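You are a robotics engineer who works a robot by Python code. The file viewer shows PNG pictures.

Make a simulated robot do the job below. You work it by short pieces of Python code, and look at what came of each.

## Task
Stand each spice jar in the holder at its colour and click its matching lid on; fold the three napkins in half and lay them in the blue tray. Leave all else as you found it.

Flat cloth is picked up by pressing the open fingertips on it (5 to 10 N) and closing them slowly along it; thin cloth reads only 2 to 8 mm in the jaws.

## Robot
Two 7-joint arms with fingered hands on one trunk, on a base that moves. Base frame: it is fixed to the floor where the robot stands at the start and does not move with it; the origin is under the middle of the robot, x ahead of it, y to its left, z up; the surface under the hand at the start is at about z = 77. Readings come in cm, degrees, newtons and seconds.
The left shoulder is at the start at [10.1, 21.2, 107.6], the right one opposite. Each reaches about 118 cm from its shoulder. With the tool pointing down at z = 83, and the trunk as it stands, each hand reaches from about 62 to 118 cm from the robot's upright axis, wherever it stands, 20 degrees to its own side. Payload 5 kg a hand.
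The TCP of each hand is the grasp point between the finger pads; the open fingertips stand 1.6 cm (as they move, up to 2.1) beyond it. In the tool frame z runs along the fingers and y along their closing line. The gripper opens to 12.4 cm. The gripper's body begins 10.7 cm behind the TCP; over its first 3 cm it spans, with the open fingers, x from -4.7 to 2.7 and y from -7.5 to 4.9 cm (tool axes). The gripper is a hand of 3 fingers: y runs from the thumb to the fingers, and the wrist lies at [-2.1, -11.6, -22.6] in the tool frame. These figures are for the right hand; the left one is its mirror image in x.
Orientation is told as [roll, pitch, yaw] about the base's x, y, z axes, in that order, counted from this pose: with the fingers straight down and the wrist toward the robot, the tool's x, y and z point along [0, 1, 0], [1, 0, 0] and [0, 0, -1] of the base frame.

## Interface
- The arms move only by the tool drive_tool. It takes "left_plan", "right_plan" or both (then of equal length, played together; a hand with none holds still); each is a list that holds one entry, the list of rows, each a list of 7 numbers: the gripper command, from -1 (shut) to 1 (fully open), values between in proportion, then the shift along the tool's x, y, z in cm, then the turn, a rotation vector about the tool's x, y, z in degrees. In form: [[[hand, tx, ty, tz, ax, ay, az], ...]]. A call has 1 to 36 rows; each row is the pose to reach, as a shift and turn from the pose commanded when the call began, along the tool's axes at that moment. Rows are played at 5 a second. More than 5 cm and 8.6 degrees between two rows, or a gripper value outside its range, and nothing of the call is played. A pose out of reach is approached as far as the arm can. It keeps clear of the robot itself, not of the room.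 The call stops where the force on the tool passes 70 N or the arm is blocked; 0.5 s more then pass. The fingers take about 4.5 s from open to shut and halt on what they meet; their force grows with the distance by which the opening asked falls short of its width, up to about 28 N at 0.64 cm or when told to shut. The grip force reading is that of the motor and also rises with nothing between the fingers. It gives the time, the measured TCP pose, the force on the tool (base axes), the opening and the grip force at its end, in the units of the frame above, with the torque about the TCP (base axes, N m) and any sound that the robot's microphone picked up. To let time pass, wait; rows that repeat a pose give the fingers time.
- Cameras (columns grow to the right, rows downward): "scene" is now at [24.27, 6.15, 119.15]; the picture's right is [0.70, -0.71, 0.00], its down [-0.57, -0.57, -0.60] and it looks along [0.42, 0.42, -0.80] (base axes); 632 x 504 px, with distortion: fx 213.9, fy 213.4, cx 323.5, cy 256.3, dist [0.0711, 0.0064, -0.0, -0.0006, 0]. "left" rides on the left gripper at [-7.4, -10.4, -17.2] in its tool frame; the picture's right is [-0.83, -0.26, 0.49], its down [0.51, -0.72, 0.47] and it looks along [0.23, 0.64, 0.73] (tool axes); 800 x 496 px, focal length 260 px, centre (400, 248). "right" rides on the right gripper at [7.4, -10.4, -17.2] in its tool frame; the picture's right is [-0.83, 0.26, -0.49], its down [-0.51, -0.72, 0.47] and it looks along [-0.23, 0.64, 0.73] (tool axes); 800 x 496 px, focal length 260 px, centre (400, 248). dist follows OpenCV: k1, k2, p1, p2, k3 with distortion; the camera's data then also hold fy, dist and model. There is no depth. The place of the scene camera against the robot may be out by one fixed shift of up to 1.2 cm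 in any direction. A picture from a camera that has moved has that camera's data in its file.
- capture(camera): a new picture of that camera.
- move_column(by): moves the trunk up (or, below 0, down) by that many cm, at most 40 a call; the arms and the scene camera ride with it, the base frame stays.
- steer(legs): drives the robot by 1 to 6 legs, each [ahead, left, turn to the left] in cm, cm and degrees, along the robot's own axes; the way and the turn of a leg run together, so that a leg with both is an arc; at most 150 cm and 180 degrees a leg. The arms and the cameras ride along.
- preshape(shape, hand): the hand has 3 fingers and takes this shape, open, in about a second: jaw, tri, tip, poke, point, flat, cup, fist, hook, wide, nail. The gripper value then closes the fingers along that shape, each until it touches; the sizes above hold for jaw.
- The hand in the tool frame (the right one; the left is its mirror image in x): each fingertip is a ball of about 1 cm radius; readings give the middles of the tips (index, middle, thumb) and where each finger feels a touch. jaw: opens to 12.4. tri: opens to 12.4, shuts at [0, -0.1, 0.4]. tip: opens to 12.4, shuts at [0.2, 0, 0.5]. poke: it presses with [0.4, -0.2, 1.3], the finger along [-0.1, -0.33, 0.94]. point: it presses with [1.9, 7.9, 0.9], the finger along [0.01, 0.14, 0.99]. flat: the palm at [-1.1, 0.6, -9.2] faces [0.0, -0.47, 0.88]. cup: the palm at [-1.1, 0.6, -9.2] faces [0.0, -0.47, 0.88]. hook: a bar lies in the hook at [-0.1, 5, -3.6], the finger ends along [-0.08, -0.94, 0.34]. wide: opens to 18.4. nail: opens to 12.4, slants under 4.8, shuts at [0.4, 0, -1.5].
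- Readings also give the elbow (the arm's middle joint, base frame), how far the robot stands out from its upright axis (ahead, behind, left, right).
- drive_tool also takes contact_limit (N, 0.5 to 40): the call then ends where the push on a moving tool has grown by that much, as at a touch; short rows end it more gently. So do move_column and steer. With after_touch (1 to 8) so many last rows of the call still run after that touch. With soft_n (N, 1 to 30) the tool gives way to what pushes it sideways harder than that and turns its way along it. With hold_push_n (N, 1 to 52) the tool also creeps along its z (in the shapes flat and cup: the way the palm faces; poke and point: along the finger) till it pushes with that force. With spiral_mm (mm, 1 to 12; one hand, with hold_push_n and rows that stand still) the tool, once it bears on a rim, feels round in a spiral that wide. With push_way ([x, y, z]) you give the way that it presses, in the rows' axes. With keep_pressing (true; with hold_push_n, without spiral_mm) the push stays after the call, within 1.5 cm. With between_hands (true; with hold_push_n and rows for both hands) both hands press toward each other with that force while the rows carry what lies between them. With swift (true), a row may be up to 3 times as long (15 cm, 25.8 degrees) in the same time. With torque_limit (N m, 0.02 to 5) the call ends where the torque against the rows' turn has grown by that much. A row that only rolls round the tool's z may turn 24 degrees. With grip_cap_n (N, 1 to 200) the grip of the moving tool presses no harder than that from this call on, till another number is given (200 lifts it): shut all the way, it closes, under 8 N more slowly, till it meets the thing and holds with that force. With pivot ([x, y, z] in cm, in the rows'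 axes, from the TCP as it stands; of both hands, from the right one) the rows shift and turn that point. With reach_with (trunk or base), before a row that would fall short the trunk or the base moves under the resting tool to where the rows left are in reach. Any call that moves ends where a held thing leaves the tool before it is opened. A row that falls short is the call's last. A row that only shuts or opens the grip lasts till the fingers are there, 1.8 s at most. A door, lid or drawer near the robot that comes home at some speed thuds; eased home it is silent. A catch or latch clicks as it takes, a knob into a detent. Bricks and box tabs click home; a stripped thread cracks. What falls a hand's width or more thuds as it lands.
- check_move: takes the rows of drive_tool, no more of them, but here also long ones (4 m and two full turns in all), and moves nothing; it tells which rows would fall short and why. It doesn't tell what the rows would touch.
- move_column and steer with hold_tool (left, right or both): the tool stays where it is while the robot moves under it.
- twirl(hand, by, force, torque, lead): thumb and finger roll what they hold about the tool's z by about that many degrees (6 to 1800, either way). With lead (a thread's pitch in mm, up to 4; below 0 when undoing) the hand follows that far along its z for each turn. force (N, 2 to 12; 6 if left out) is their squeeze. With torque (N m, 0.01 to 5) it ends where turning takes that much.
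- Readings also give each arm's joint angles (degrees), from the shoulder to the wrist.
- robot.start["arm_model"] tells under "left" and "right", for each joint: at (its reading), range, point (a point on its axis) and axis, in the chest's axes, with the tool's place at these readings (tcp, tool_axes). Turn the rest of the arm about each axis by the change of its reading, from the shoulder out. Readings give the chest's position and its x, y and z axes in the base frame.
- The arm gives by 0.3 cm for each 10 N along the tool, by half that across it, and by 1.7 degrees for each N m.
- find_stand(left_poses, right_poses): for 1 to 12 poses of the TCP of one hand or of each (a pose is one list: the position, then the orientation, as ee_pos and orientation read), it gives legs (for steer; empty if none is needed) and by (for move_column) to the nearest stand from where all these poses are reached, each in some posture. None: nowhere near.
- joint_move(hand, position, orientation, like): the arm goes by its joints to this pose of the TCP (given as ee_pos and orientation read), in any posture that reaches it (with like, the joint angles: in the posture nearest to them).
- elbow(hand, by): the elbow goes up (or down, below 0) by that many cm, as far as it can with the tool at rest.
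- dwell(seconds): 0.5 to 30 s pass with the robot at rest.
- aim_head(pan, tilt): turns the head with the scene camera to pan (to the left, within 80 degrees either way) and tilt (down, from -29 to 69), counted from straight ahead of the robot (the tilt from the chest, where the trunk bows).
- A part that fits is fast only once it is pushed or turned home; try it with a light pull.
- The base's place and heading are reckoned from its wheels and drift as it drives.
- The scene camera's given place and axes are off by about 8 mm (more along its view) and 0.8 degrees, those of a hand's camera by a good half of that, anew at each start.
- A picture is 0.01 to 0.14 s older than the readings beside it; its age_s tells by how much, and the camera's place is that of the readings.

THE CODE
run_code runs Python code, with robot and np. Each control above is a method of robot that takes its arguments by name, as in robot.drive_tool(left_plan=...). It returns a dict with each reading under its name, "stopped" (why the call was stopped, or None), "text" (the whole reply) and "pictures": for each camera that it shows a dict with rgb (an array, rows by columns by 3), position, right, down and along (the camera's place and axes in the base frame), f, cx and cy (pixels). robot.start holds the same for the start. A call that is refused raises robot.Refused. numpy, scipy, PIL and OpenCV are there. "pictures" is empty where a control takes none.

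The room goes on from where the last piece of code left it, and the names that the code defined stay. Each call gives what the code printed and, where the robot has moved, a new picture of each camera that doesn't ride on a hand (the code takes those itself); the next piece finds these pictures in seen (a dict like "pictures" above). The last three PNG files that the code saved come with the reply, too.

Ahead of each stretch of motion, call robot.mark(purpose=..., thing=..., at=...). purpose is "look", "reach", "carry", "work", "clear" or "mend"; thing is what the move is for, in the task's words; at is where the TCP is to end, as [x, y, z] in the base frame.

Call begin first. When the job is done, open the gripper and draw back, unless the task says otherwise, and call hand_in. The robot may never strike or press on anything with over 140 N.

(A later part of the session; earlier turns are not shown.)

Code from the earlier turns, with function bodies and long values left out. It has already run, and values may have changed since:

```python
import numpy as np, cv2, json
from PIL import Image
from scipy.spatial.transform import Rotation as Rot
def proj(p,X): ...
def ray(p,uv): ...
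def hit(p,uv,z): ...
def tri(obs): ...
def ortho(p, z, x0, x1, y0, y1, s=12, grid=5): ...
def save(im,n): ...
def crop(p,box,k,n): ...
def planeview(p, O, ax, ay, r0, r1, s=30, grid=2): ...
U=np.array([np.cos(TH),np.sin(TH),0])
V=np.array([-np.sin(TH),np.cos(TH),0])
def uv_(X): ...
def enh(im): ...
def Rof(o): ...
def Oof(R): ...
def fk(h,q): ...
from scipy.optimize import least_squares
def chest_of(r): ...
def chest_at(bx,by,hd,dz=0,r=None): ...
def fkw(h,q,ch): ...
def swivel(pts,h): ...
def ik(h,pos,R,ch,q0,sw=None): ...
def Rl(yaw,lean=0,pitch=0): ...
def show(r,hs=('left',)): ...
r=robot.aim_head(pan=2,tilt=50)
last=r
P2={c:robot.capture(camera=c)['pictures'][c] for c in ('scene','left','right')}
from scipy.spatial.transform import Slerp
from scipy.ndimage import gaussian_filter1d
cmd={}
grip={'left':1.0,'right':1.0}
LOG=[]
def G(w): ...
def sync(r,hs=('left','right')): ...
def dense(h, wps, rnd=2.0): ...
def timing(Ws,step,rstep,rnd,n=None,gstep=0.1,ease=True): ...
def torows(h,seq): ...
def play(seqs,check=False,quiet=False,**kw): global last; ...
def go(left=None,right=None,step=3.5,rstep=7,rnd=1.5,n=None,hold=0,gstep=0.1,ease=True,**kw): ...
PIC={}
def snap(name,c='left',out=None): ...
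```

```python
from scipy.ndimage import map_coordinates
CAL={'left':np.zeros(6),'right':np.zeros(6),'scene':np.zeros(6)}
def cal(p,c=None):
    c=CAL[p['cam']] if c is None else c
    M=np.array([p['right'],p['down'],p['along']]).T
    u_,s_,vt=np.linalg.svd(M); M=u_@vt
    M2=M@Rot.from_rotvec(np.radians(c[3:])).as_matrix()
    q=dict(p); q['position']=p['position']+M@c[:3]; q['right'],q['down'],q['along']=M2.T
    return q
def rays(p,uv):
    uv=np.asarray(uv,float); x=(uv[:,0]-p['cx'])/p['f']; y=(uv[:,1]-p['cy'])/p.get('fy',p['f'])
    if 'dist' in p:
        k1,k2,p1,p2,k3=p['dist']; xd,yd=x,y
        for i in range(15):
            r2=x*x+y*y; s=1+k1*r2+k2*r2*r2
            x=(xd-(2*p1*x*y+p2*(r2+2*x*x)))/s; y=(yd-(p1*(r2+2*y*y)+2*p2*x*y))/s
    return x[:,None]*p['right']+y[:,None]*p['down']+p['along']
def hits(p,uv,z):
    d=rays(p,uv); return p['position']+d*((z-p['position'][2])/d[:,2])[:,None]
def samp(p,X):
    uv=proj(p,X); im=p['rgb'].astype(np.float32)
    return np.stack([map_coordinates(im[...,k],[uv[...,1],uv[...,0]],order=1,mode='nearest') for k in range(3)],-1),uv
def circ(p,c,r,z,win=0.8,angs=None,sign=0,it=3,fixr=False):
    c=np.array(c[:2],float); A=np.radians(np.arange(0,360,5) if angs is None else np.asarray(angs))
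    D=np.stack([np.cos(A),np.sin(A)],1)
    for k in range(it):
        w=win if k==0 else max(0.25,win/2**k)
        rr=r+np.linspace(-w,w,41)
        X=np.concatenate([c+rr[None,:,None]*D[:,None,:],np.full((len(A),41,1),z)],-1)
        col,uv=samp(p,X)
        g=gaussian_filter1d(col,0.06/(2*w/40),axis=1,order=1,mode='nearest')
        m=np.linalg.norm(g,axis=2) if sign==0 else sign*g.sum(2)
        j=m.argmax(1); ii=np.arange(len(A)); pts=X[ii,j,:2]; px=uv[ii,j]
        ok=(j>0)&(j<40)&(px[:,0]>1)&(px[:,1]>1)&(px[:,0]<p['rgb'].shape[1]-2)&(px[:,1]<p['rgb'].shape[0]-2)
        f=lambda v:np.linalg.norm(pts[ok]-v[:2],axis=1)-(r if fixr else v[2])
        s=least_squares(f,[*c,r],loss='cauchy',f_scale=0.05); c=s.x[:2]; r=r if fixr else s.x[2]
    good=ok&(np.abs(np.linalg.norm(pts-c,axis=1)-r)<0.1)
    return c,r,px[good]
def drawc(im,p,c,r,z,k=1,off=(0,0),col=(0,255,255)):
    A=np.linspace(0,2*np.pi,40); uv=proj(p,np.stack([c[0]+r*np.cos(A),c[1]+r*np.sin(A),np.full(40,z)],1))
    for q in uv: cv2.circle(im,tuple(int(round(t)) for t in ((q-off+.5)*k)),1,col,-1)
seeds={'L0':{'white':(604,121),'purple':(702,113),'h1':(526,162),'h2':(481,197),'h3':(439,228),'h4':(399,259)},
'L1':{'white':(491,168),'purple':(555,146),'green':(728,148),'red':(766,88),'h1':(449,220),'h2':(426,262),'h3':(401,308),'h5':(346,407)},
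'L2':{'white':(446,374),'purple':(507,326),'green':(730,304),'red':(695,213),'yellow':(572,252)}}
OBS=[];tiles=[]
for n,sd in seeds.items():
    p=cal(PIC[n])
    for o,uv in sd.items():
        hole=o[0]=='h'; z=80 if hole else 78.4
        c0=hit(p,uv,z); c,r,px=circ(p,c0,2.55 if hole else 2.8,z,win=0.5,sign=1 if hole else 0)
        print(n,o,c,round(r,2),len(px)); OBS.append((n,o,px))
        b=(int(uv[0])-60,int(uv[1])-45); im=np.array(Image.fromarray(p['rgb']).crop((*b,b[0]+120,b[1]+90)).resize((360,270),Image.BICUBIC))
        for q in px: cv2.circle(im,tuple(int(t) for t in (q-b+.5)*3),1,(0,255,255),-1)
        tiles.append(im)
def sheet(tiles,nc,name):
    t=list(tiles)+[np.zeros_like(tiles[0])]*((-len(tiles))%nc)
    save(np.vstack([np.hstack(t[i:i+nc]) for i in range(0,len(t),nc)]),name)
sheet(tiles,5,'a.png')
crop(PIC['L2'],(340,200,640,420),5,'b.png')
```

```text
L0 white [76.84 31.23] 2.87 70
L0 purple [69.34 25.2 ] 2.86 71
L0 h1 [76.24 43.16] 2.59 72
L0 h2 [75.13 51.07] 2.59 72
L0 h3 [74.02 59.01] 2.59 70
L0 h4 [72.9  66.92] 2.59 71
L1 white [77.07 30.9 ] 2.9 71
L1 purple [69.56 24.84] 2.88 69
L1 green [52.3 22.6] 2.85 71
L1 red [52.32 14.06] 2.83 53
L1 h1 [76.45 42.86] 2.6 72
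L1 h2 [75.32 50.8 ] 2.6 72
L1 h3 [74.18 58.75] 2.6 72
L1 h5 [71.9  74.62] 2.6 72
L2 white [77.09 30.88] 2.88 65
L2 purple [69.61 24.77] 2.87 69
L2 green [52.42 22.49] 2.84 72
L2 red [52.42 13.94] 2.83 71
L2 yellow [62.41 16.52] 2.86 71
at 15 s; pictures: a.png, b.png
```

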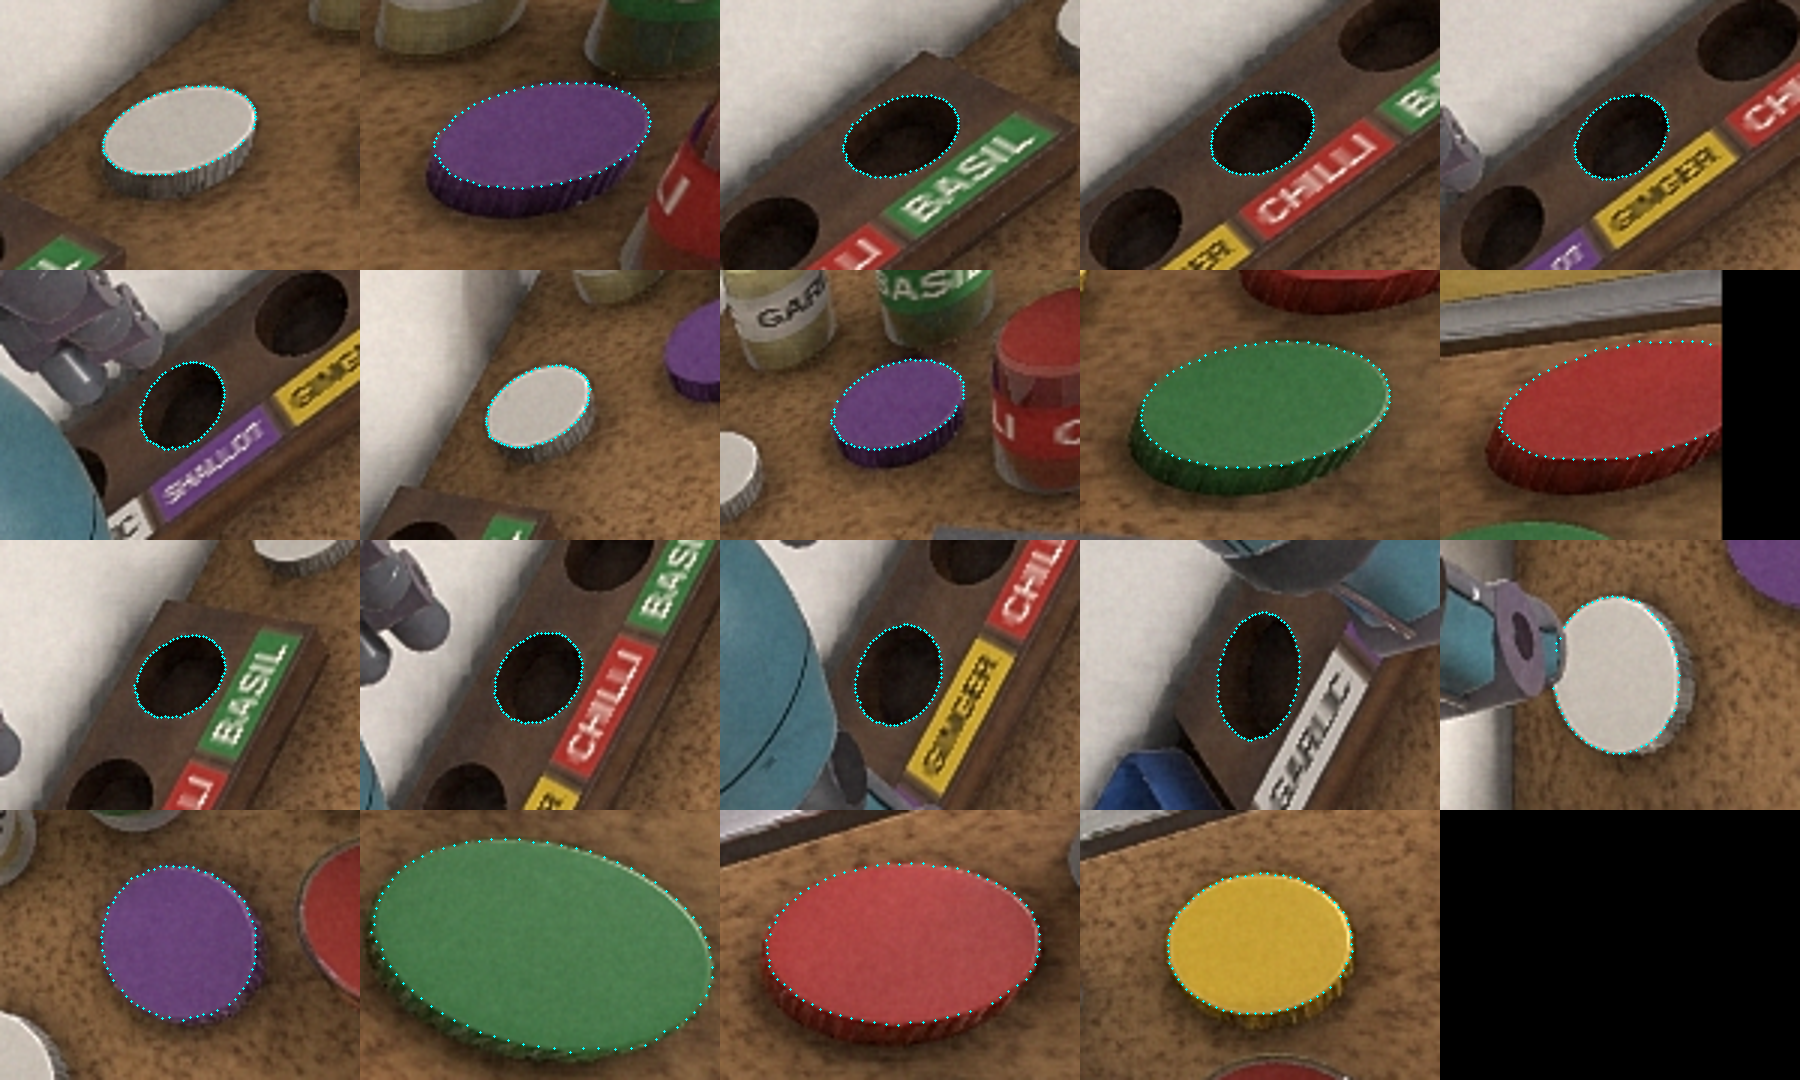

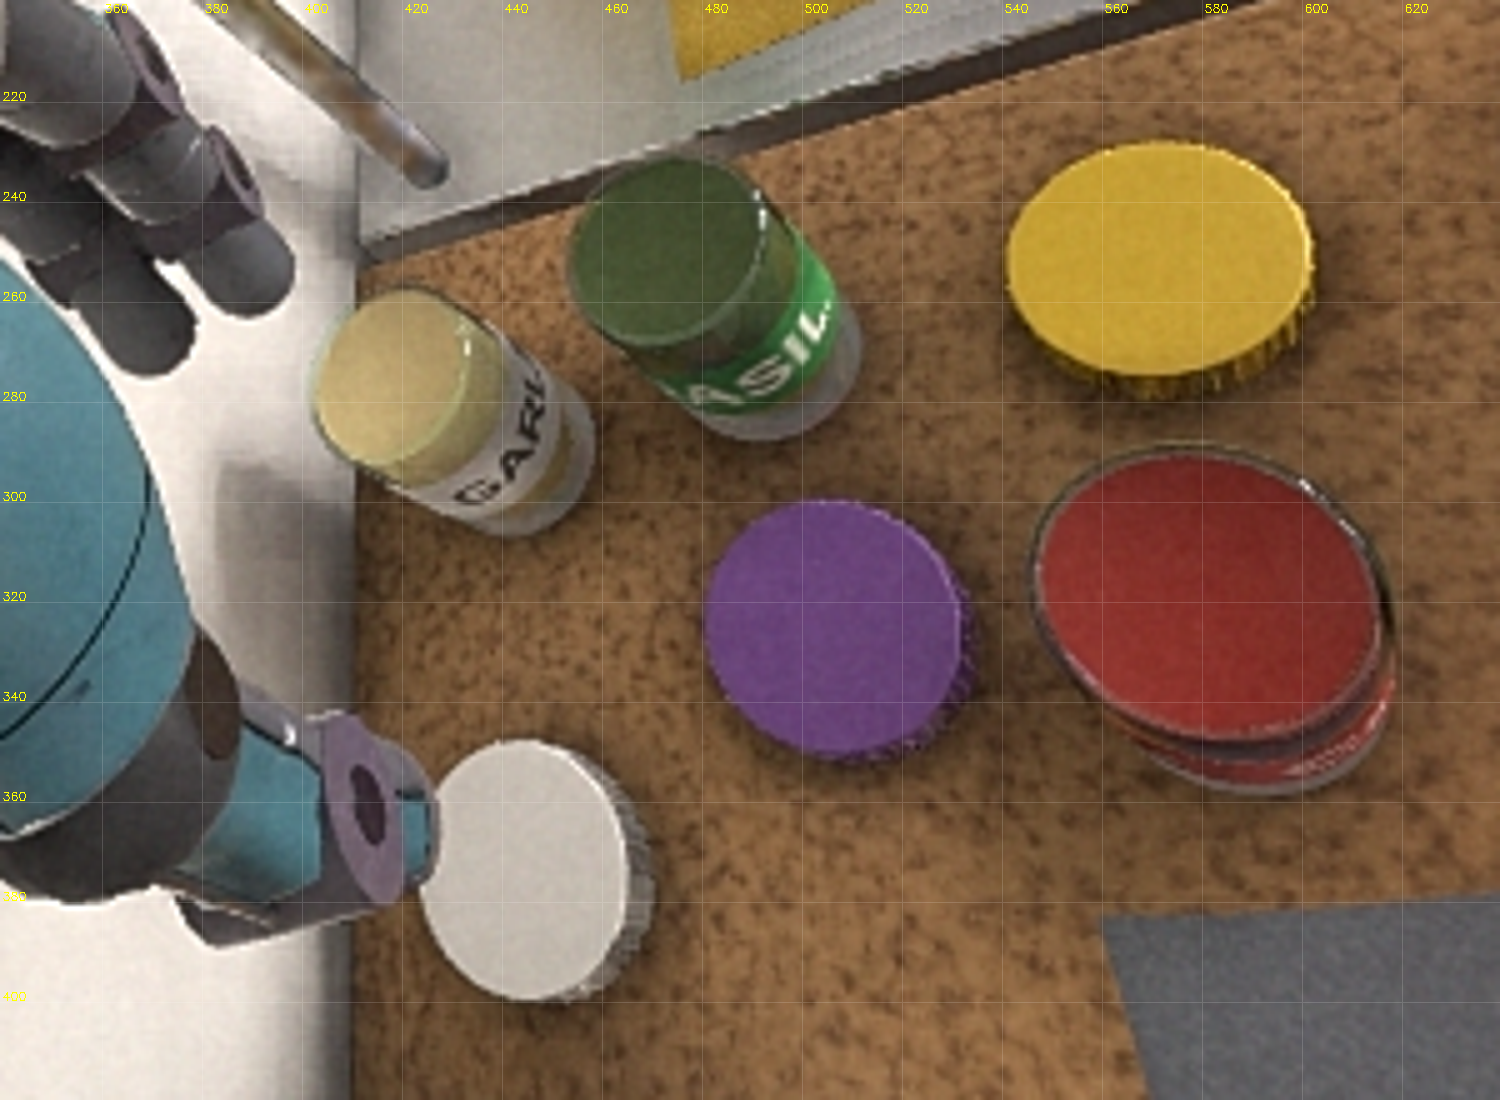

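```python
p=PIC['L2']; print(p['tips'])
def tool2w(p,x): return p['tcp']+np.asarray(x)@p['R'].T
print(proj(p,tool2w(p,p['tips'])))
def campose_tool(p):
    return p['R'].T@(p['position']-p['tcp']), p['R'].T@np.array([p['right'],p['down'],p['along']]).T
for n in ('L0','L1','L2'): print(campose_tool(PIC[n])[0],campose_tool(PIC[n])[1][:,2]*100)
TIPOBS=[('L2',0,(388.3,253.0)),('L2',1,(368.8,265.0))]
def bundle(OBS,tipw=1.0):
    objs=sorted({o for _,o,_ in OBS}); pics=sorted({n for n,_,_ in OBS})
    x0=[*CAL['left'],78.4,2.85,80,2.6]
    for o in objs:
        n,_,px=[t for t in OBS if t[1]==o][0]; x0+=list(hits(cal(PIC[n]),px,80 if o[0]=='h' else 78.4)[:,:2].mean(0))
    k=len(x0); x0+=[0]*(6*len(pics))
    def f(x):
        e=[x[:3]/0.5,x[3:6]/0.5]; cam={}
        for i,n in enumerate(pics):
            d=x[k+6*i:k+6*i+6]; cam[n]=cal(PIC[n],x[:6]+d); e+=[d[:3]/0.08,d[3:]/0.08]
        for n,o,px in OBS:
            i=objs.index(o); z,r=(x[8],x[9]) if o[0]=='h' else (x[6],x[7])
            e.append((np.linalg.norm(hits(cam[n],px,z)[:,:2]-x[10+2*i:12+2*i],axis=1)-r)/0.1)
        for n,i,uv in TIPOBS:
            q=PIC[n]; e.append(tipw*(proj(cal(q,x[:6]),tool2w(q,q['tips'][i]))-uv)/0.8)
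        return np.concatenate(e)
    s=least_squares(f,x0); x=s.x; sd=np.sqrt(np.diag(np.linalg.inv(s.jac.T@s.jac)))
    print('cal',x[:6],'+-',sd[:6],'lid z,r',x[6:8],'hole z,r',x[8:10],sd[6:10],'tipres',s.fun[-2*len(TIPOBS):])
    res={o:x[10+2*i:12+2*i] for i,o in enumerate(objs)}; print(res); print(x[k:].reshape(-1,6))
    return x,res
x,res=bundle(OBS,0.0001); x,res=bundle(OBS,1)
```

```text
[[-0.77  4.99  0.49]
 [ 1.47  5.01  0.5 ]
 [ 0.07 -5.05  0.4 ]]
[[391.51 251.74]
 [372.22 263.44]
 [415.76 363.41]]
[ -7.19 -10.36 -17.07] [23.35 64.04 73.16]
[ -7.18 -10.45 -17.05] [23.22 64.11 73.15]
[ -7.25 -10.5  -17.06] [23.24 64.03 73.21]
cal [ 0.39  0.05 -0.29 -0.29  0.3  -0.38] +- [0.34 0.27 0.43 0.22 0.19 0.28] lid z,r [78.72  2.83] hole z,r [80.12  2.56] [0.58 0.03 0.65 0.03] tipres [-0. -0. -0. -0.]
{'green': array([51.74, 22.62]), 'h1': array([75.54, 42.84]), 'h2': array([74.37, 50.69]), 'h3': array([73.19, 58.54]), 'h4': array([72.02, 66.34]), 'h5': array([70.85, 74.18]), 'purple': array([68.76, 25.03]), 'red': array([51.79, 14.13]), 'white': array([76.08, 31.1 ]), 'yellow': array([61.69, 16.79])}
[[ 0.04  0.01  0.03 -0.03 -0.02  0.03]
 [ 0.    0.01  0.05  0.   -0.    0.03]
 [-0.04 -0.03 -0.09  0.02  0.03 -0.06]]
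cal [ 0.17 -0.21 -0.45 -0.15  0.42 -0.18] +- [0.08 0.09 0.33 0.15 0.13 0.16] lid z,r [79.    2.84] hole z,r [80.39  2.57] [0.45 0.02 0.54 0.03] tipres [-0.38  0.26  0.28 -0.5 ]
{'green': array([51.73, 22.51]), 'h1': array([75.69, 42.64]), 'h2': array([74.56, 50.52]), 'h3': array([73.42, 58.4 ]), 'h4': array([72.28, 66.23]), 'h5': array([71.14, 74.1 ]), 'purple': array([68.8 , 24.84]), 'red': array([51.75, 14.  ]), 'white': array([76.17, 30.89]), 'yellow': array([61.68, 16.62])}
[[ 0.07  0.01  0.02 -0.03 -0.    0.03]
 [-0.02  0.03  0.05 -0.   -0.01  0.03]
 [-0.04 -0.02 -0.08  0.02  0.03 -0.06]]
at 15 s; pictures: none, as the robot has not moved
```

```python
CAL['left']=x[:6].copy(); POS=dict(res)
rows=[]
for z in (85.0,77.5):
    rows.append(np.hstack([ortho(cal(PIC[n]),z,57,84,12,36,s=24,grid=2) for n in ('L0','L1','L2')]))
save(np.vstack(rows),'a.png')
```

```text
at 15 s; pictures: a.png
```

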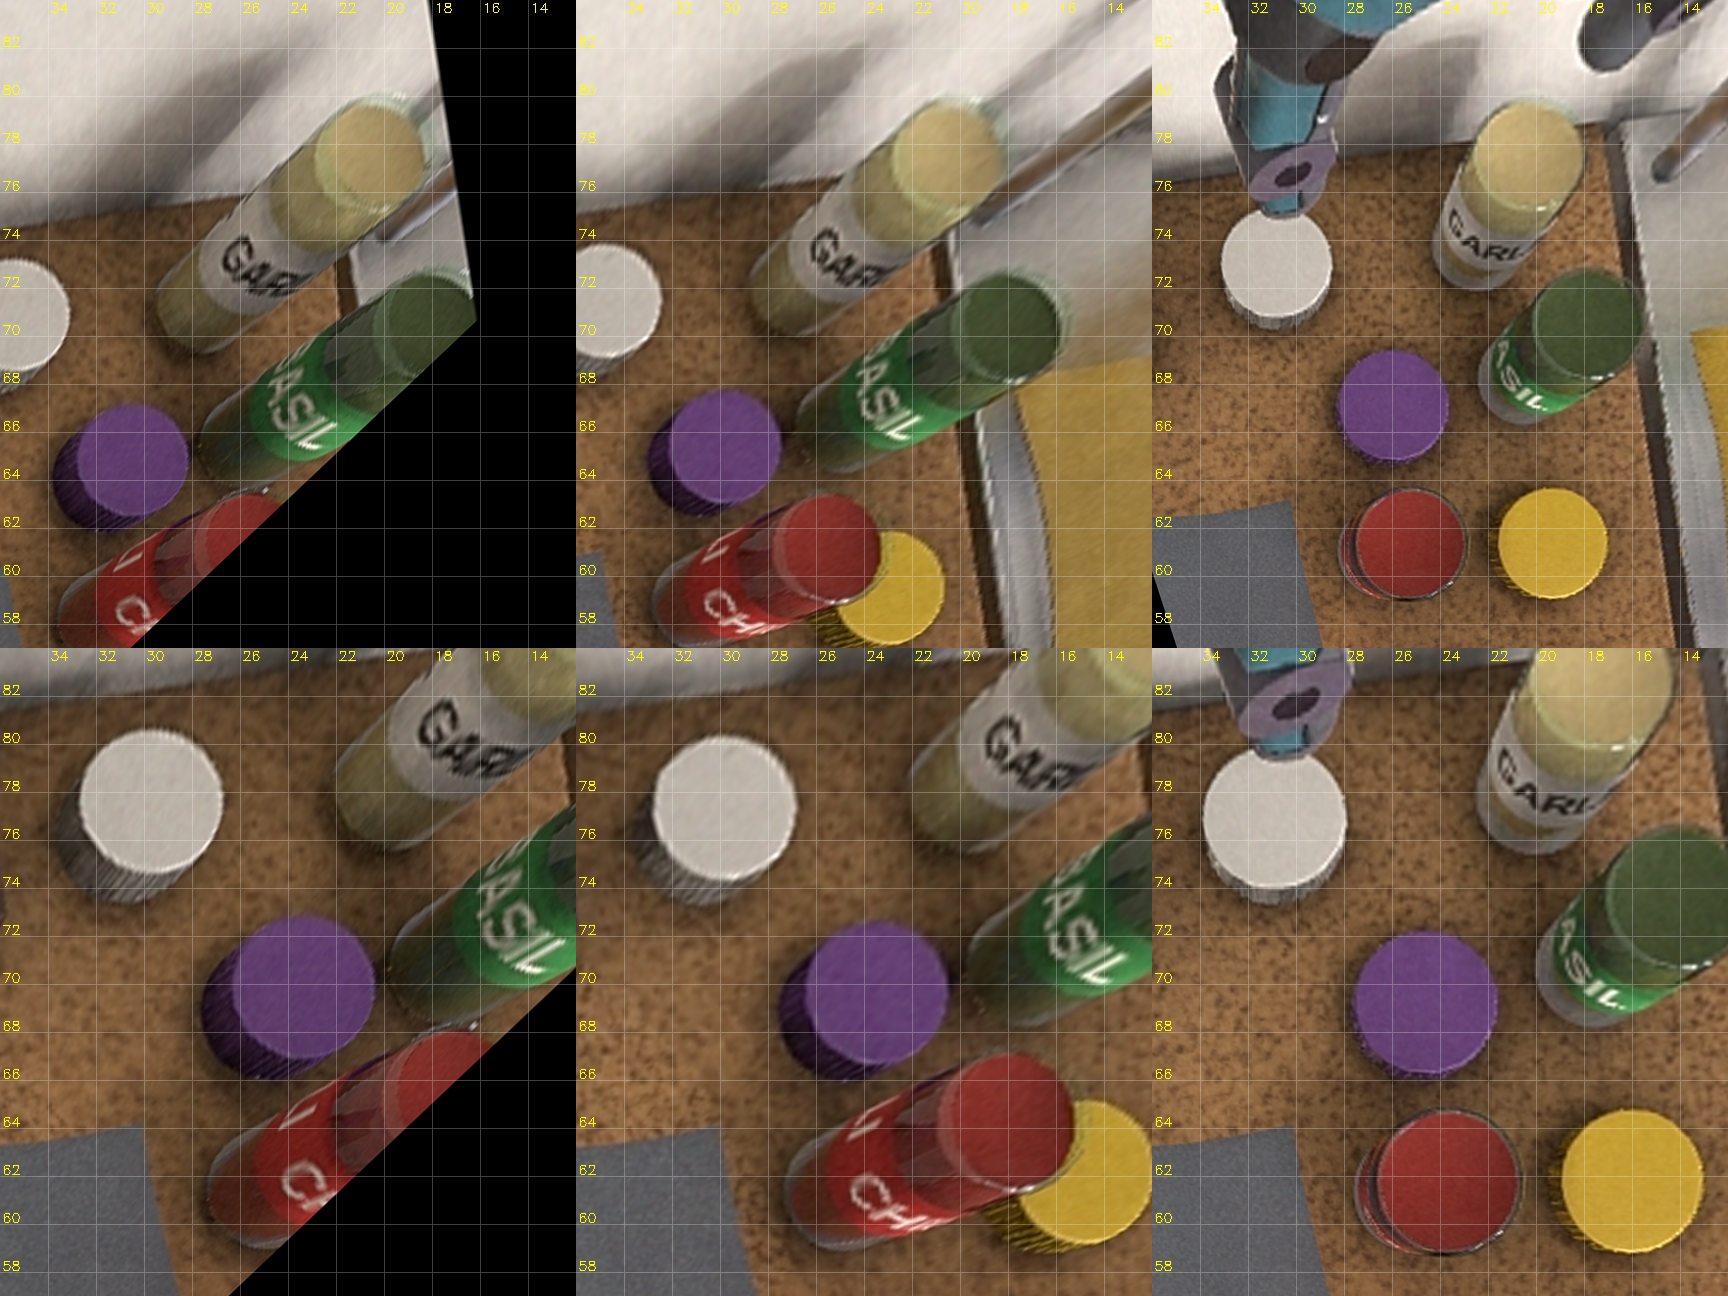

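```python
GC=np.array([0.35,0.1,0.5])
def tcp_for(c,R,off=GC): return np.array(c,float)-R@off
RJ=Rl(-61,7)
pg=tcp_for([77.7,20.2,83.3],RJ)
go(left=[(pg+[0,0,6],RJ,G(7.3)),(pg,RJ)],step=2.5,rnd=1.0)
snap('L3',out='l.png'); crop(PIC['L3'],(320,200,520,400),5,'b.png')
```

```text
left target [77.29 20.09 83.75] [  7.   0. -61.] rows 8 err 0.11
t 17.1 stopped: None
  left ee_pos=[77.31, 20.1, 83.65] orientation=[7.0, 0.2, -61.0] contact_force=[0.3, -0.3, 0.4] moment=[0.08, 0.07, -0.01] width=7.34 grasp_force=0.0 joint angles=[82.8, 2.6, -48.4, 69.7, 49.6, -70.3, -25.8] elbow=[35.71, 54.41, 96.3]
   + left joints allow a turn about the tool's z of [60.0, -150.0]
at 17 s; pictures: scene, l.png, b.png
```

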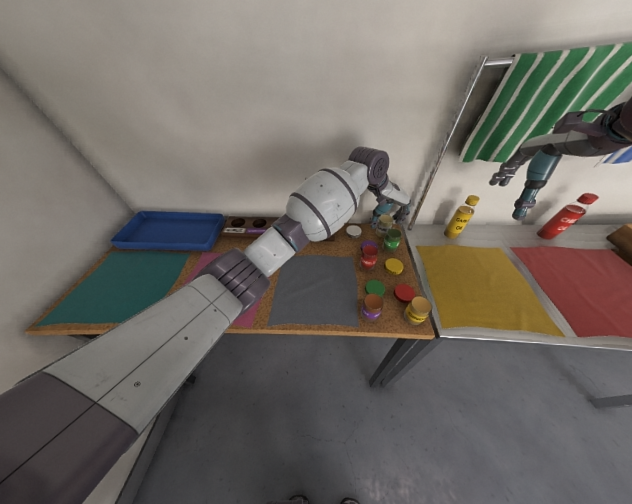

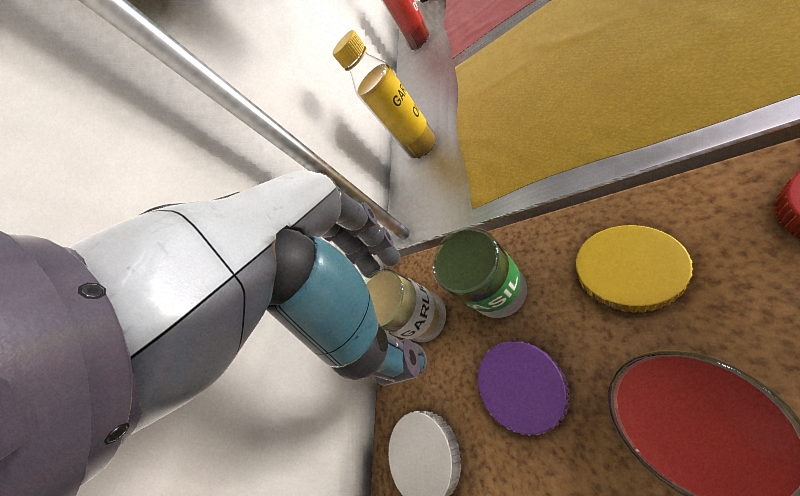

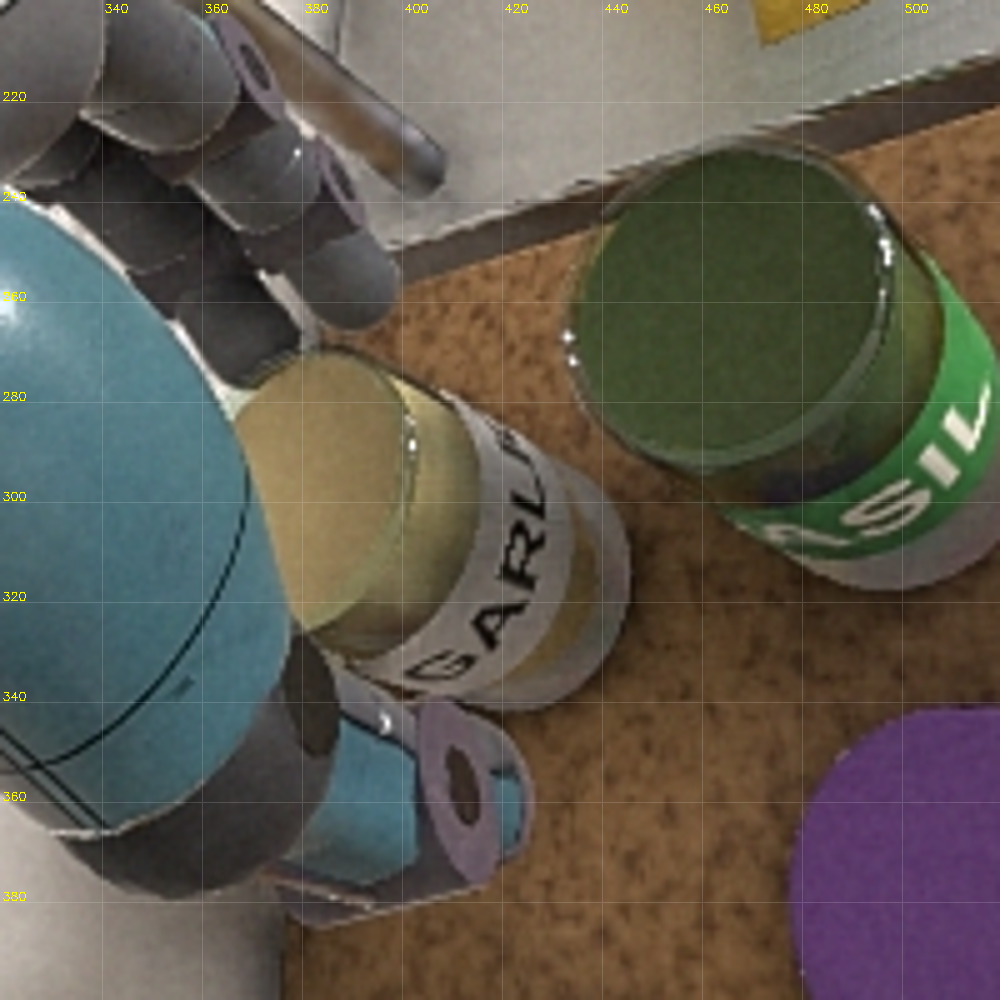

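```python
p=cal(PIC['L3'])
for o in ('white','purple','yellow'):
    c,r,px=circ(p,POS[o],2.84,79.0,win=0.4); print(o,c,r,len(px)); OBS.append(('L3',o,px))
x,res=bundle(OBS,1); CAL['left']=x[:6].copy(); POS.update(res)
p=cal(PIC['L3'])
save(np.vstack([np.hstack([ortho(cal(PIC[n]),z,67,83,14,26,s=36,grid=1) for n in ('L1','L2','L3')]) for z in (84.9,77.5)]),'a.png')
print(tool2w(p,p['tips']))
```

```text
white [76.23 30.87] 2.833868409477664 55
purple [68.87 24.87] 2.83515491396741 70
yellow [61.8  16.67] 2.8179011783382313 71
cal [ 0.16 -0.2  -0.33 -0.14  0.39 -0.21] +- [0.07 0.08 0.28 0.13 0.11 0.12] lid z,r [78.81  2.85] hole z,r [80.21  2.57] [0.32 0.01 0.43 0.02] tipres [-0.27  0.19  0.28 -0.51]
{'green': array([51.84, 22.44]), 'h1': array([75.86, 42.65]), 'h2': array([74.72, 50.55]), 'h3': array([73.57, 58.44]), 'h4': array([72.43, 66.3 ]), 'h5': array([71.28, 74.19]), 'purple': array([68.95, 24.78]), 'red': array([51.86, 13.91]), 'white': array([76.35, 30.85]), 'yellow': array([61.82, 16.53])}
[[ 0.08  0.02  0.03 -0.03 -0.    0.04]
 [-0.02  0.05  0.05 -0.02 -0.01  0.04]
 [-0.06 -0.   -0.05  0.02  0.01 -0.05]
 [ 0.   -0.04 -0.04  0.01  0.01 -0.04]]
[[78.92 15.69 83.06]
 [80.88 16.86 83.32]
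 [75.05 24.26 83.21]]
at 17 s; pictures: a.png
```

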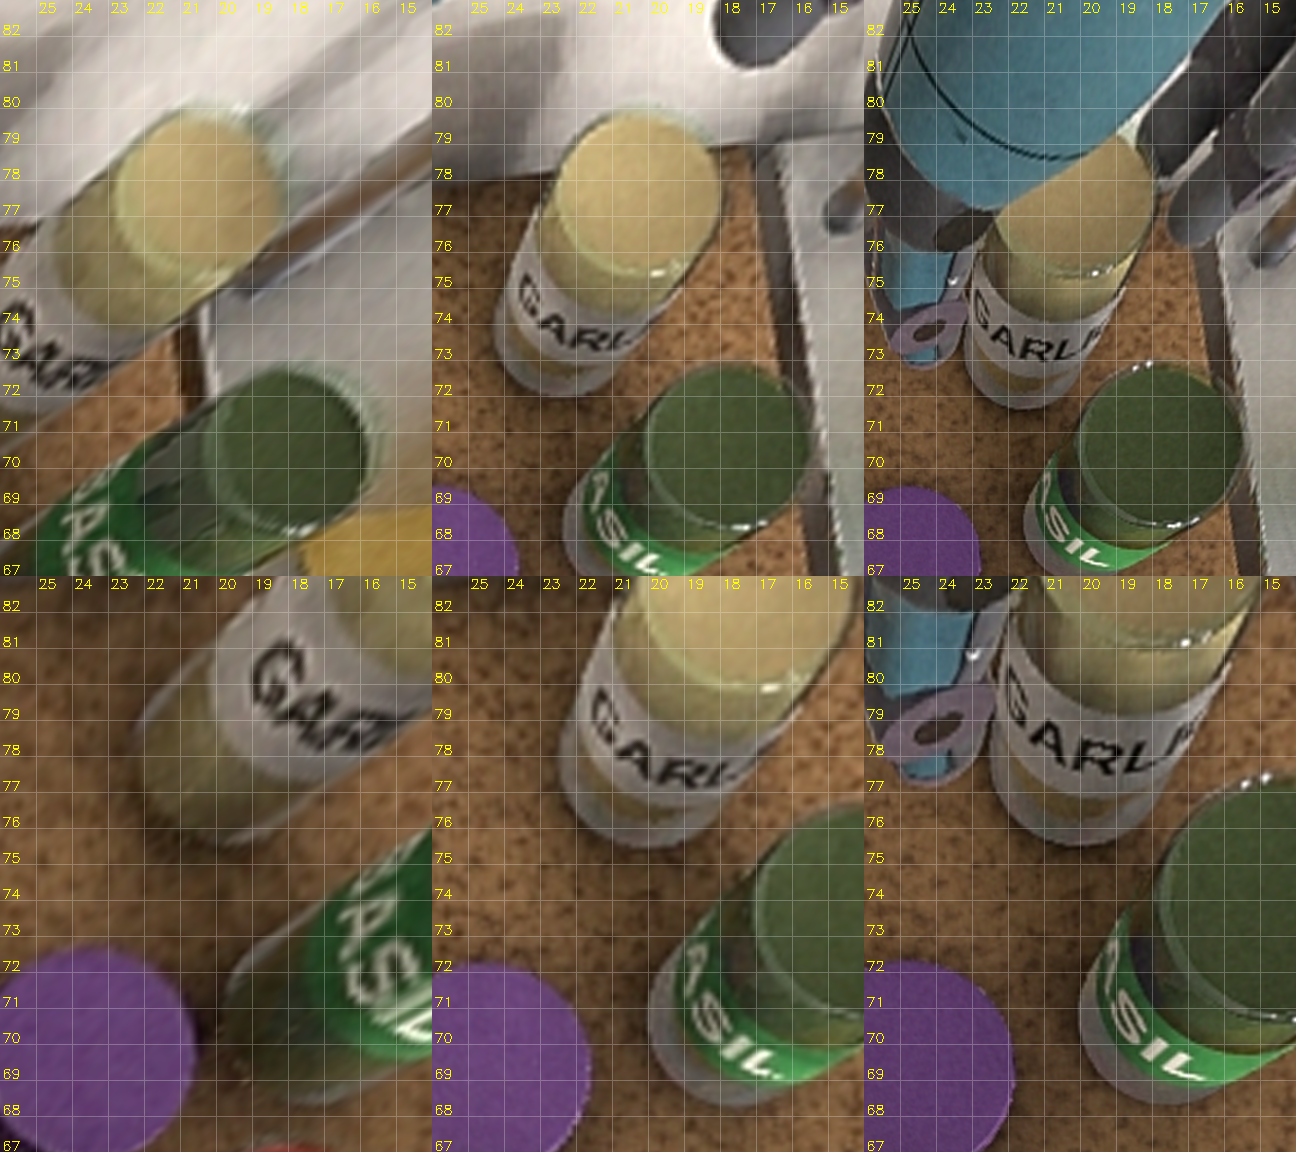

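```python
def setgrip(g,hs=('left',),n=1,**kw):
    return play({h:[(cmd[h][0],cmd[h][1],g)]*n for h in hs},**kw)
r=setgrip(G(3.5),n=2,grip_cap_n=15); print(r['text'])
snap('L4',out='l.png'); crop(PIC['L4'],(320,200,520,400),5,'b.png')
```

```text
left target [77.29 20.09 83.75] [  7.   0. -61.] rows 2 err 0.08
t 18.8 stopped: None
  left ee_pos=[77.31, 20.11, 83.68] orientation=[7.0, 0.2, -61.0] contact_force=[0.2, -0.4, 0.3] moment=[0.07, 0.05, -0.01] width=4.07 grasp_force=15.0 joint angles=[82.8, 2.6, -48.4, 69.7, 49.6, -70.2, -25.7] elbow=[35.69, 54.5, 96.4]
   + left_mean force [0.32, -0.45, 0.32]
   + left_touch [[-0.46, 2.15, 0.56], [1.28, 2.34, 0.51], [0.06, -2.46, 0.41]]
   + right_mean force [0.37, 0.32, 0.0]
   + left joints allow a turn about the tool's z of [60.0, -150.0]
clock: 18.8
left_ee_pos: [77.31, 20.11, 83.68]
left_orientation: [7.0, 0.2, -61.0]
left_contact_force: [0.2, -0.4, 0.3]
left_mean force: [0.32, -0.45, 0.32]
left_moment: [0.07, 0.05, -0.01]
left_width: 4.07
left_grasp_force: 15.0
left_shape: jaw
left_fingertips: [[-0.89, 2.83, 0.5], [1.62, 3.05, 0.51], [-0.11, -3.33, 0.19]]
left_touch: [[-0.46, 2.15, 0.56], [1.28, 2.34, 0.51], [0.06, -2.46, 0.41]]
left_joint angles: [82.8, 2.6, -48.4, 69.7, 49.6, -70.2, -25.7]
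left_elbow: [35.69, 54.5, 96.4]
right_ee_pos: [68.82, -4.29, 101.07]
right_orientation: [0.1, -0.1, 0.0]
right_contact_force: [0.4, 0.3, 0.0]
right_mean force: [0.37, 0.32, 0.0]
right_moment: [-0.04, 0.07, -0.02]
right_width: 12.38
right_grasp_force: 0.0
right_shape: jaw
right_fingertips: [[0.86, 7.08, 0.39], [-1.57, 7.22, 0.47], [0.0, -7.23, 0.16]]
right_joint angles: [111.5, 74.5, -80.4, 111.9, 62.0, -67.7, 49.7]
right_elbow: [23.5, -35.0, 121.0]
left joints allow a turn about the tool's z of: [60.0, -150.0]
trunk travel left (down, up): [-41.8, 14.5]
robot x, y, heading: [-8.94, 27.59, 7.8]
stands out: [89.0, 26.0, 30.0, 75.0]
chest position: [-3.21, 28.3, 123.28]
chest axes: [[0.8715, 0.1184, -0.4758], [-0.1346, 0.9909, 0.0], [0.4715, 0.064, 0.8795]]
head pan, tilt: [2.0, 50.0]
at 19 s; pictures: scene, l.png, b.png
```

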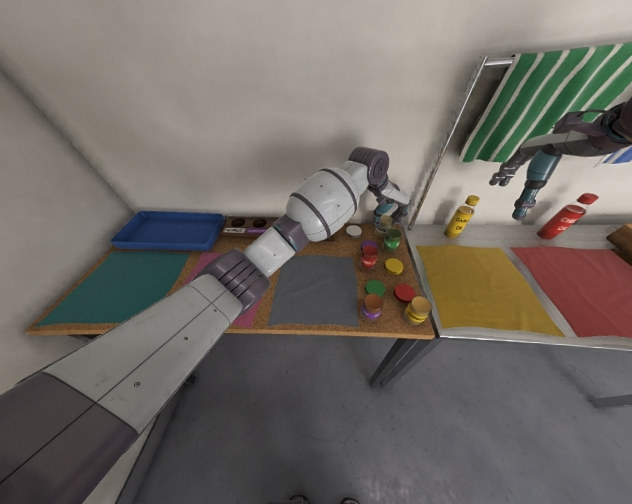

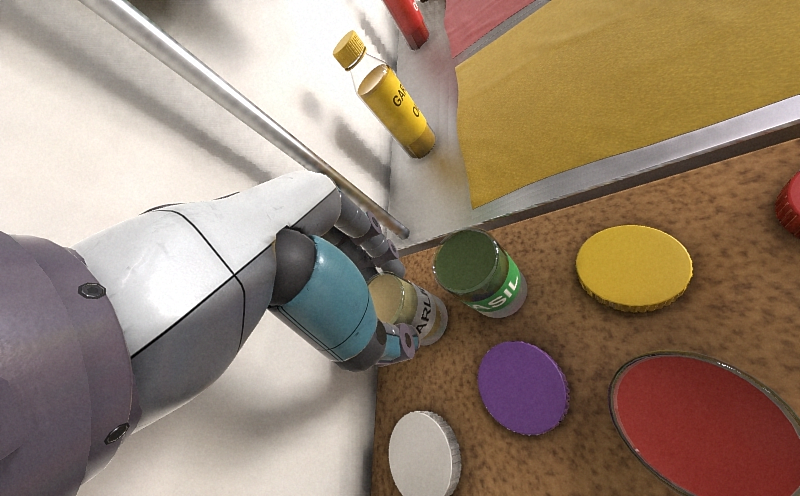

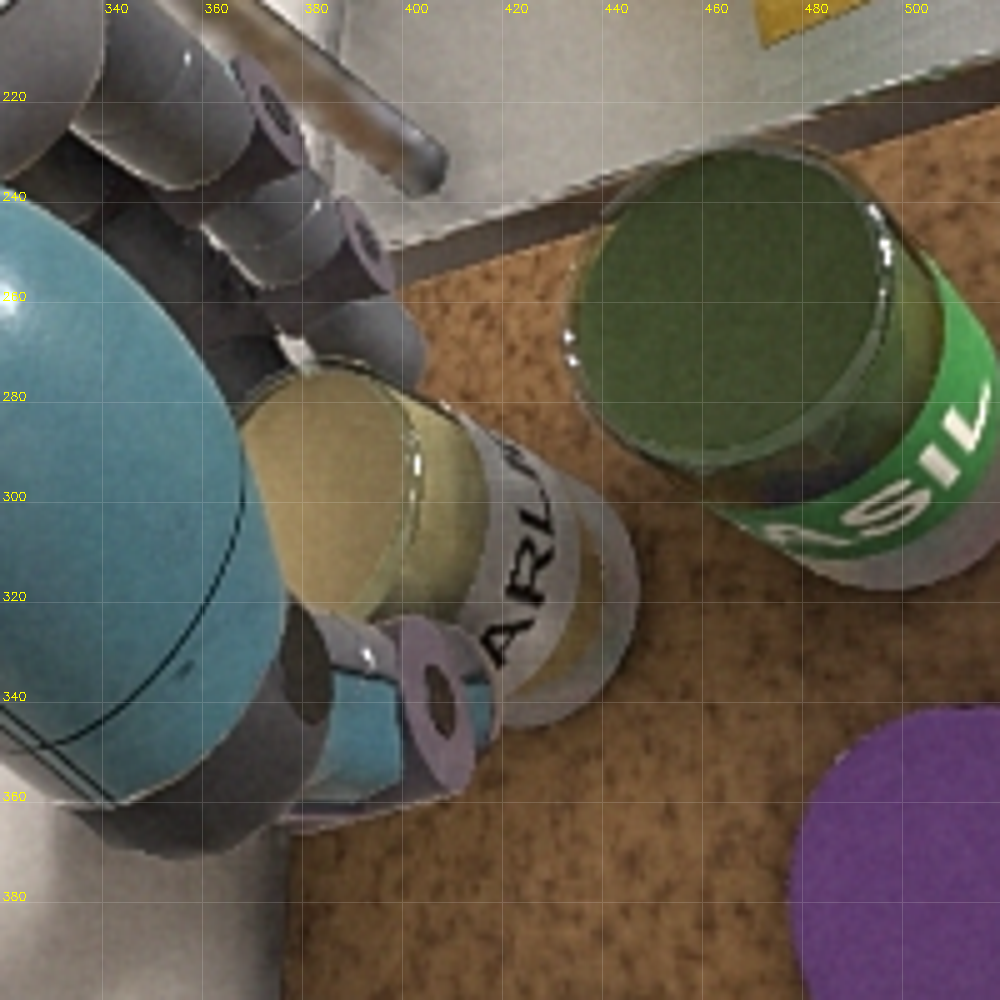

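```python
def circum(P3):
    P3=np.array(P3)[:,:2]; A=2*(P3[1:]-P3[0]); b=(P3[1:]**2).sum(1)-(P3[0]**2).sum(); c=np.linalg.solve(A,b); return c,np.linalg.norm(P3[0]-c)
print(circum(r['left_touch']),circum(r['left_fingertips']))
ZT=77.4
def bottomfit(p,c,z,a0=150,a1=255,win=0.35):
    return circ(p,c,2.4,z,win=win,angs=np.arange(a0,a1,3),fixr=True)
for n,a in (('L2',(110,240)),('L3',(125,245)),('L4',(165,245))):
    c,rr,px=bottomfit(cal(PIC[n]),[77.85,20.1],ZT,*a); print(n,c,len(px))
p=PIC['L4']; jb=p['R'].T@(np.array([*c,ZT])-p['tcp']); print('bottom in tool',jb, 'axis at tips',p['R'].T@(np.array([*c,83.2])-p['tcp']))
h=POS['h5']; tgt=np.array([*h,81.3])-RJ@jb
robot.mark(purpose='carry',thing='garlic jar to the holder',at=list(tgt-[0,0,3.3]))
p0=cmd['left'][0]
go(left=[(p0+[0,0,5.5]-U*0.7,),(p0+[0,0,6]-U*1.5+V*8,),(tgt+[0,0,1.8]-U*2-V*8,),(tgt,)],step=3.5,rnd=1.5)
snap('L5',out='l.png'); crop(PIC['L5'],(320,200,520,400),5,'b.png')
```

```text
(array([ 0.66, -0.06]), np.float64(2.476323418547601)) (array([ 0.63, -0.11]), np.float64(3.3076511971175755))
L2 [77.89 19.99] 44
L3 [77.95 20.  ] 40
L4 [77.82 20.26] 27
bottom in tool [-0.26  0.14  6.3 ] axis at tips [0.45 0.12 0.54]
left target [70.76 74.06 87.58] [  7.   0. -61.] rows 19 err 0.05
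t 23.1 stopped: None
  left ee_pos=[70.74, 74.09, 87.61] orientation=[6.9, 0.1, -61.0] contact_force=[0.2, -0.5, -0.7] moment=[0.09, 0.04, 0.0] width=4.0 grasp_force=14.7 joint angles=[76.7, 40.2, -28.3, 73.7, 77.8, -81.7, -58.8] elbow=[21.59, 82.89, 99.61]
   + left_touch [[-0.52, 2.12, 0.49], [1.5, 2.3, 0.53], [0.07, -2.56, 0.39]]
   + left joints allow a turn about the tool's z of [120.0, -150.0]
at 23 s; pictures: scene, l.png, b.png
```

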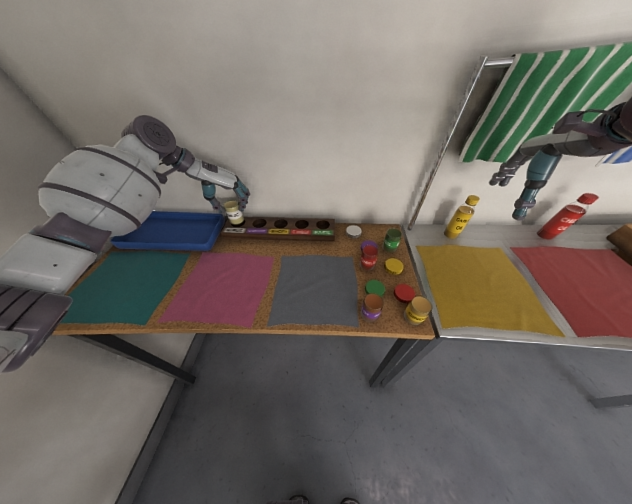

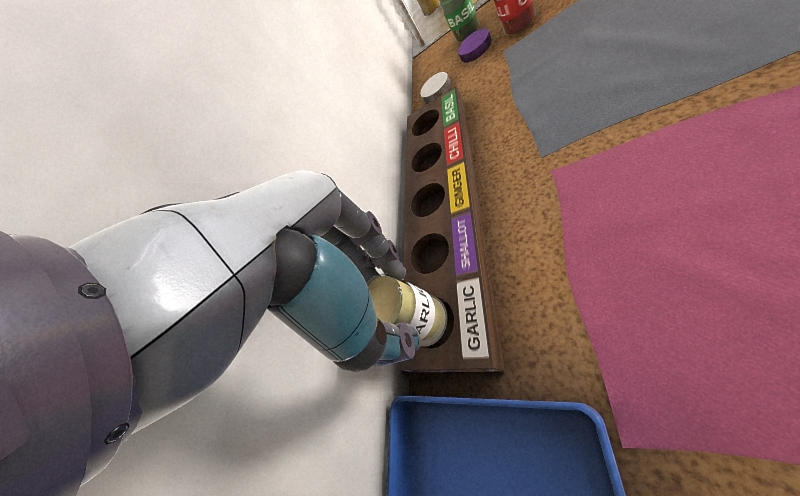

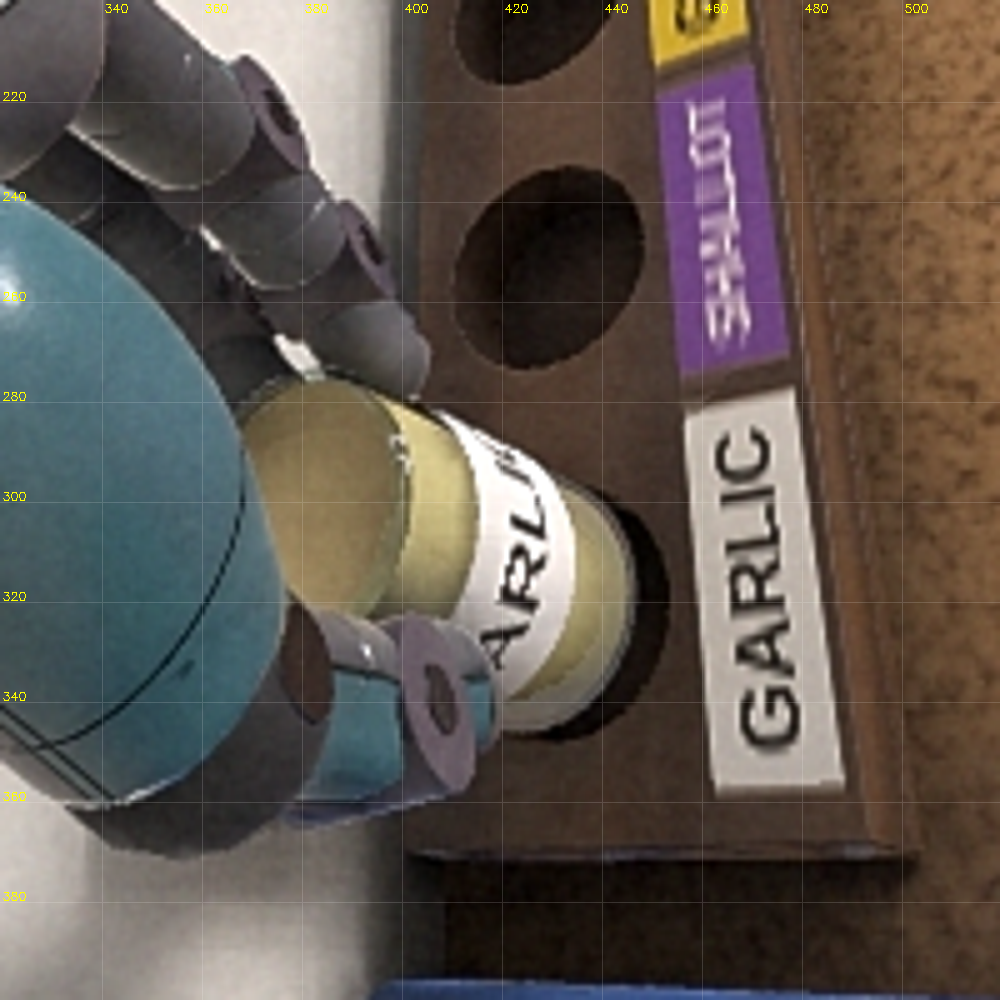

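```python
p=cal(PIC['L5']); ZH=80.2
for o in ('h1','h2','h3','h4'):
    c,rr,px=circ(p,POS[o],2.57,ZH,win=0.5,sign=1); print(o,c,rr,len(px)); OBS.append(('L5',o,px))
c5,rr,px=circ(p,POS['h5'],2.57,ZH,win=0.35,sign=1,angs=np.arange(140,250,3),fixr=True); print('h5',c5,len(px))
zb=(p['tcp']+p['R']@jb)[2]
cb,rr,px2=circ(p,POS['h5'],2.4,zb,win=0.3,sign=-1,angs=np.arange(140,250,3),fixr=True); print('bottom',cb,zb,len(px2))
print(circum(last['left_touch']),circum(last['left_fingertips']),last['left_fingertips'])
ims=[]
for z in (ZH,zb,zb+7.5):
    ims.append(ortho(p,z,64,78,68,80,s=40,grid=1))
save(np.hstack(ims),'a.png')
```

```text
h1 [75.86 42.77] 2.5545011472523815 69
h2 [74.72 50.62] 2.5664261761788976 72
h3 [73.59 58.51] 2.5781539434837577 72
h4 [72.45 66.39] 2.5820635684050677 72
h5 [71.31 74.31] 37
bottom [71.28 74.41] 81.32932938183855 35
(array([ 0.7, -0.1]), np.float64(2.5346983633102615)) (array([ 0.76, -0.14]), np.float64(3.30520237225492)) [[-0.84, 2.75, 0.48], [1.62, 3.05, 0.51], [-0.11, -3.33, 0.19]]
at 23 s; pictures: a.png
```

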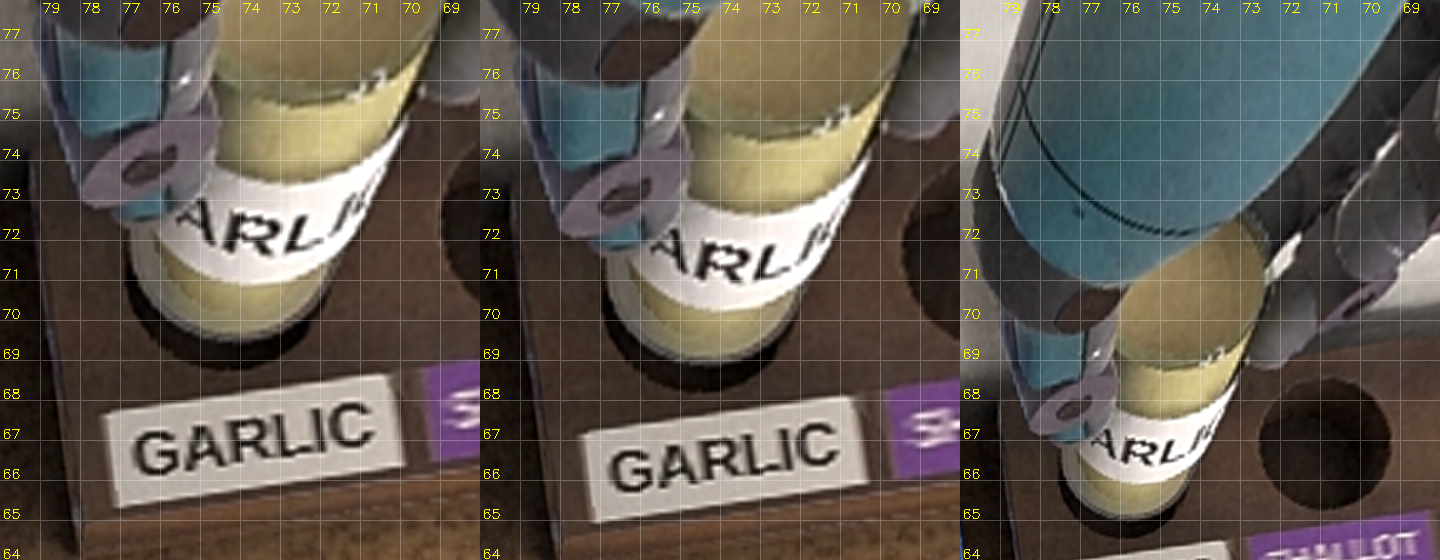

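```python
p0=cmd['left'][0]
r=go(left=[(p0+[0.03,-0.12,-1.0],),(p0+[0.03,-0.25,-2.8],),(p0+[0.03,-0.28,-4.4],)],step=0.45,rnd=0,ease=False,contact_limit=3)
snap('L6'); crop(PIC['L6'],(320,200,520,400),5,'b.png')
```

```text
left target [70.79 73.78 83.18] [  7.   0. -61.] rows 10 err 1.39
t 25.4 stopped: stopped in row 9 (left hand): the force on the tool changed by as much as was asked; the commanded pose now lies on the row's line, as far along as the tool got
  left ee_pos=[70.75, 73.84, 84.57] orientation=[7.0, 0.3, -61.0] contact_force=[-0.2, 0.0, 0.2] moment=[0.03, 0.0, 0.0] width=3.92 grasp_force=15.3 joint angles=[74.9, 39.5, -28.5, 72.8, 77.1, -79.7, -60.3] elbow=[21.21, 82.28, 98.41]
   + left_touch [[-0.59, 2.05, 0.55], [1.45, 2.34, 0.45], [0.08, -2.51, 0.4]]
   + left joints allow a turn about the tool's z of [120.0, -270.0]
   + stopped in row 9 (left hand) the force on the tool changed by as much as was asked; the commanded pose now lies on the row's line, as far along as the tool got
at 25 s; pictures: scene, b.png
```

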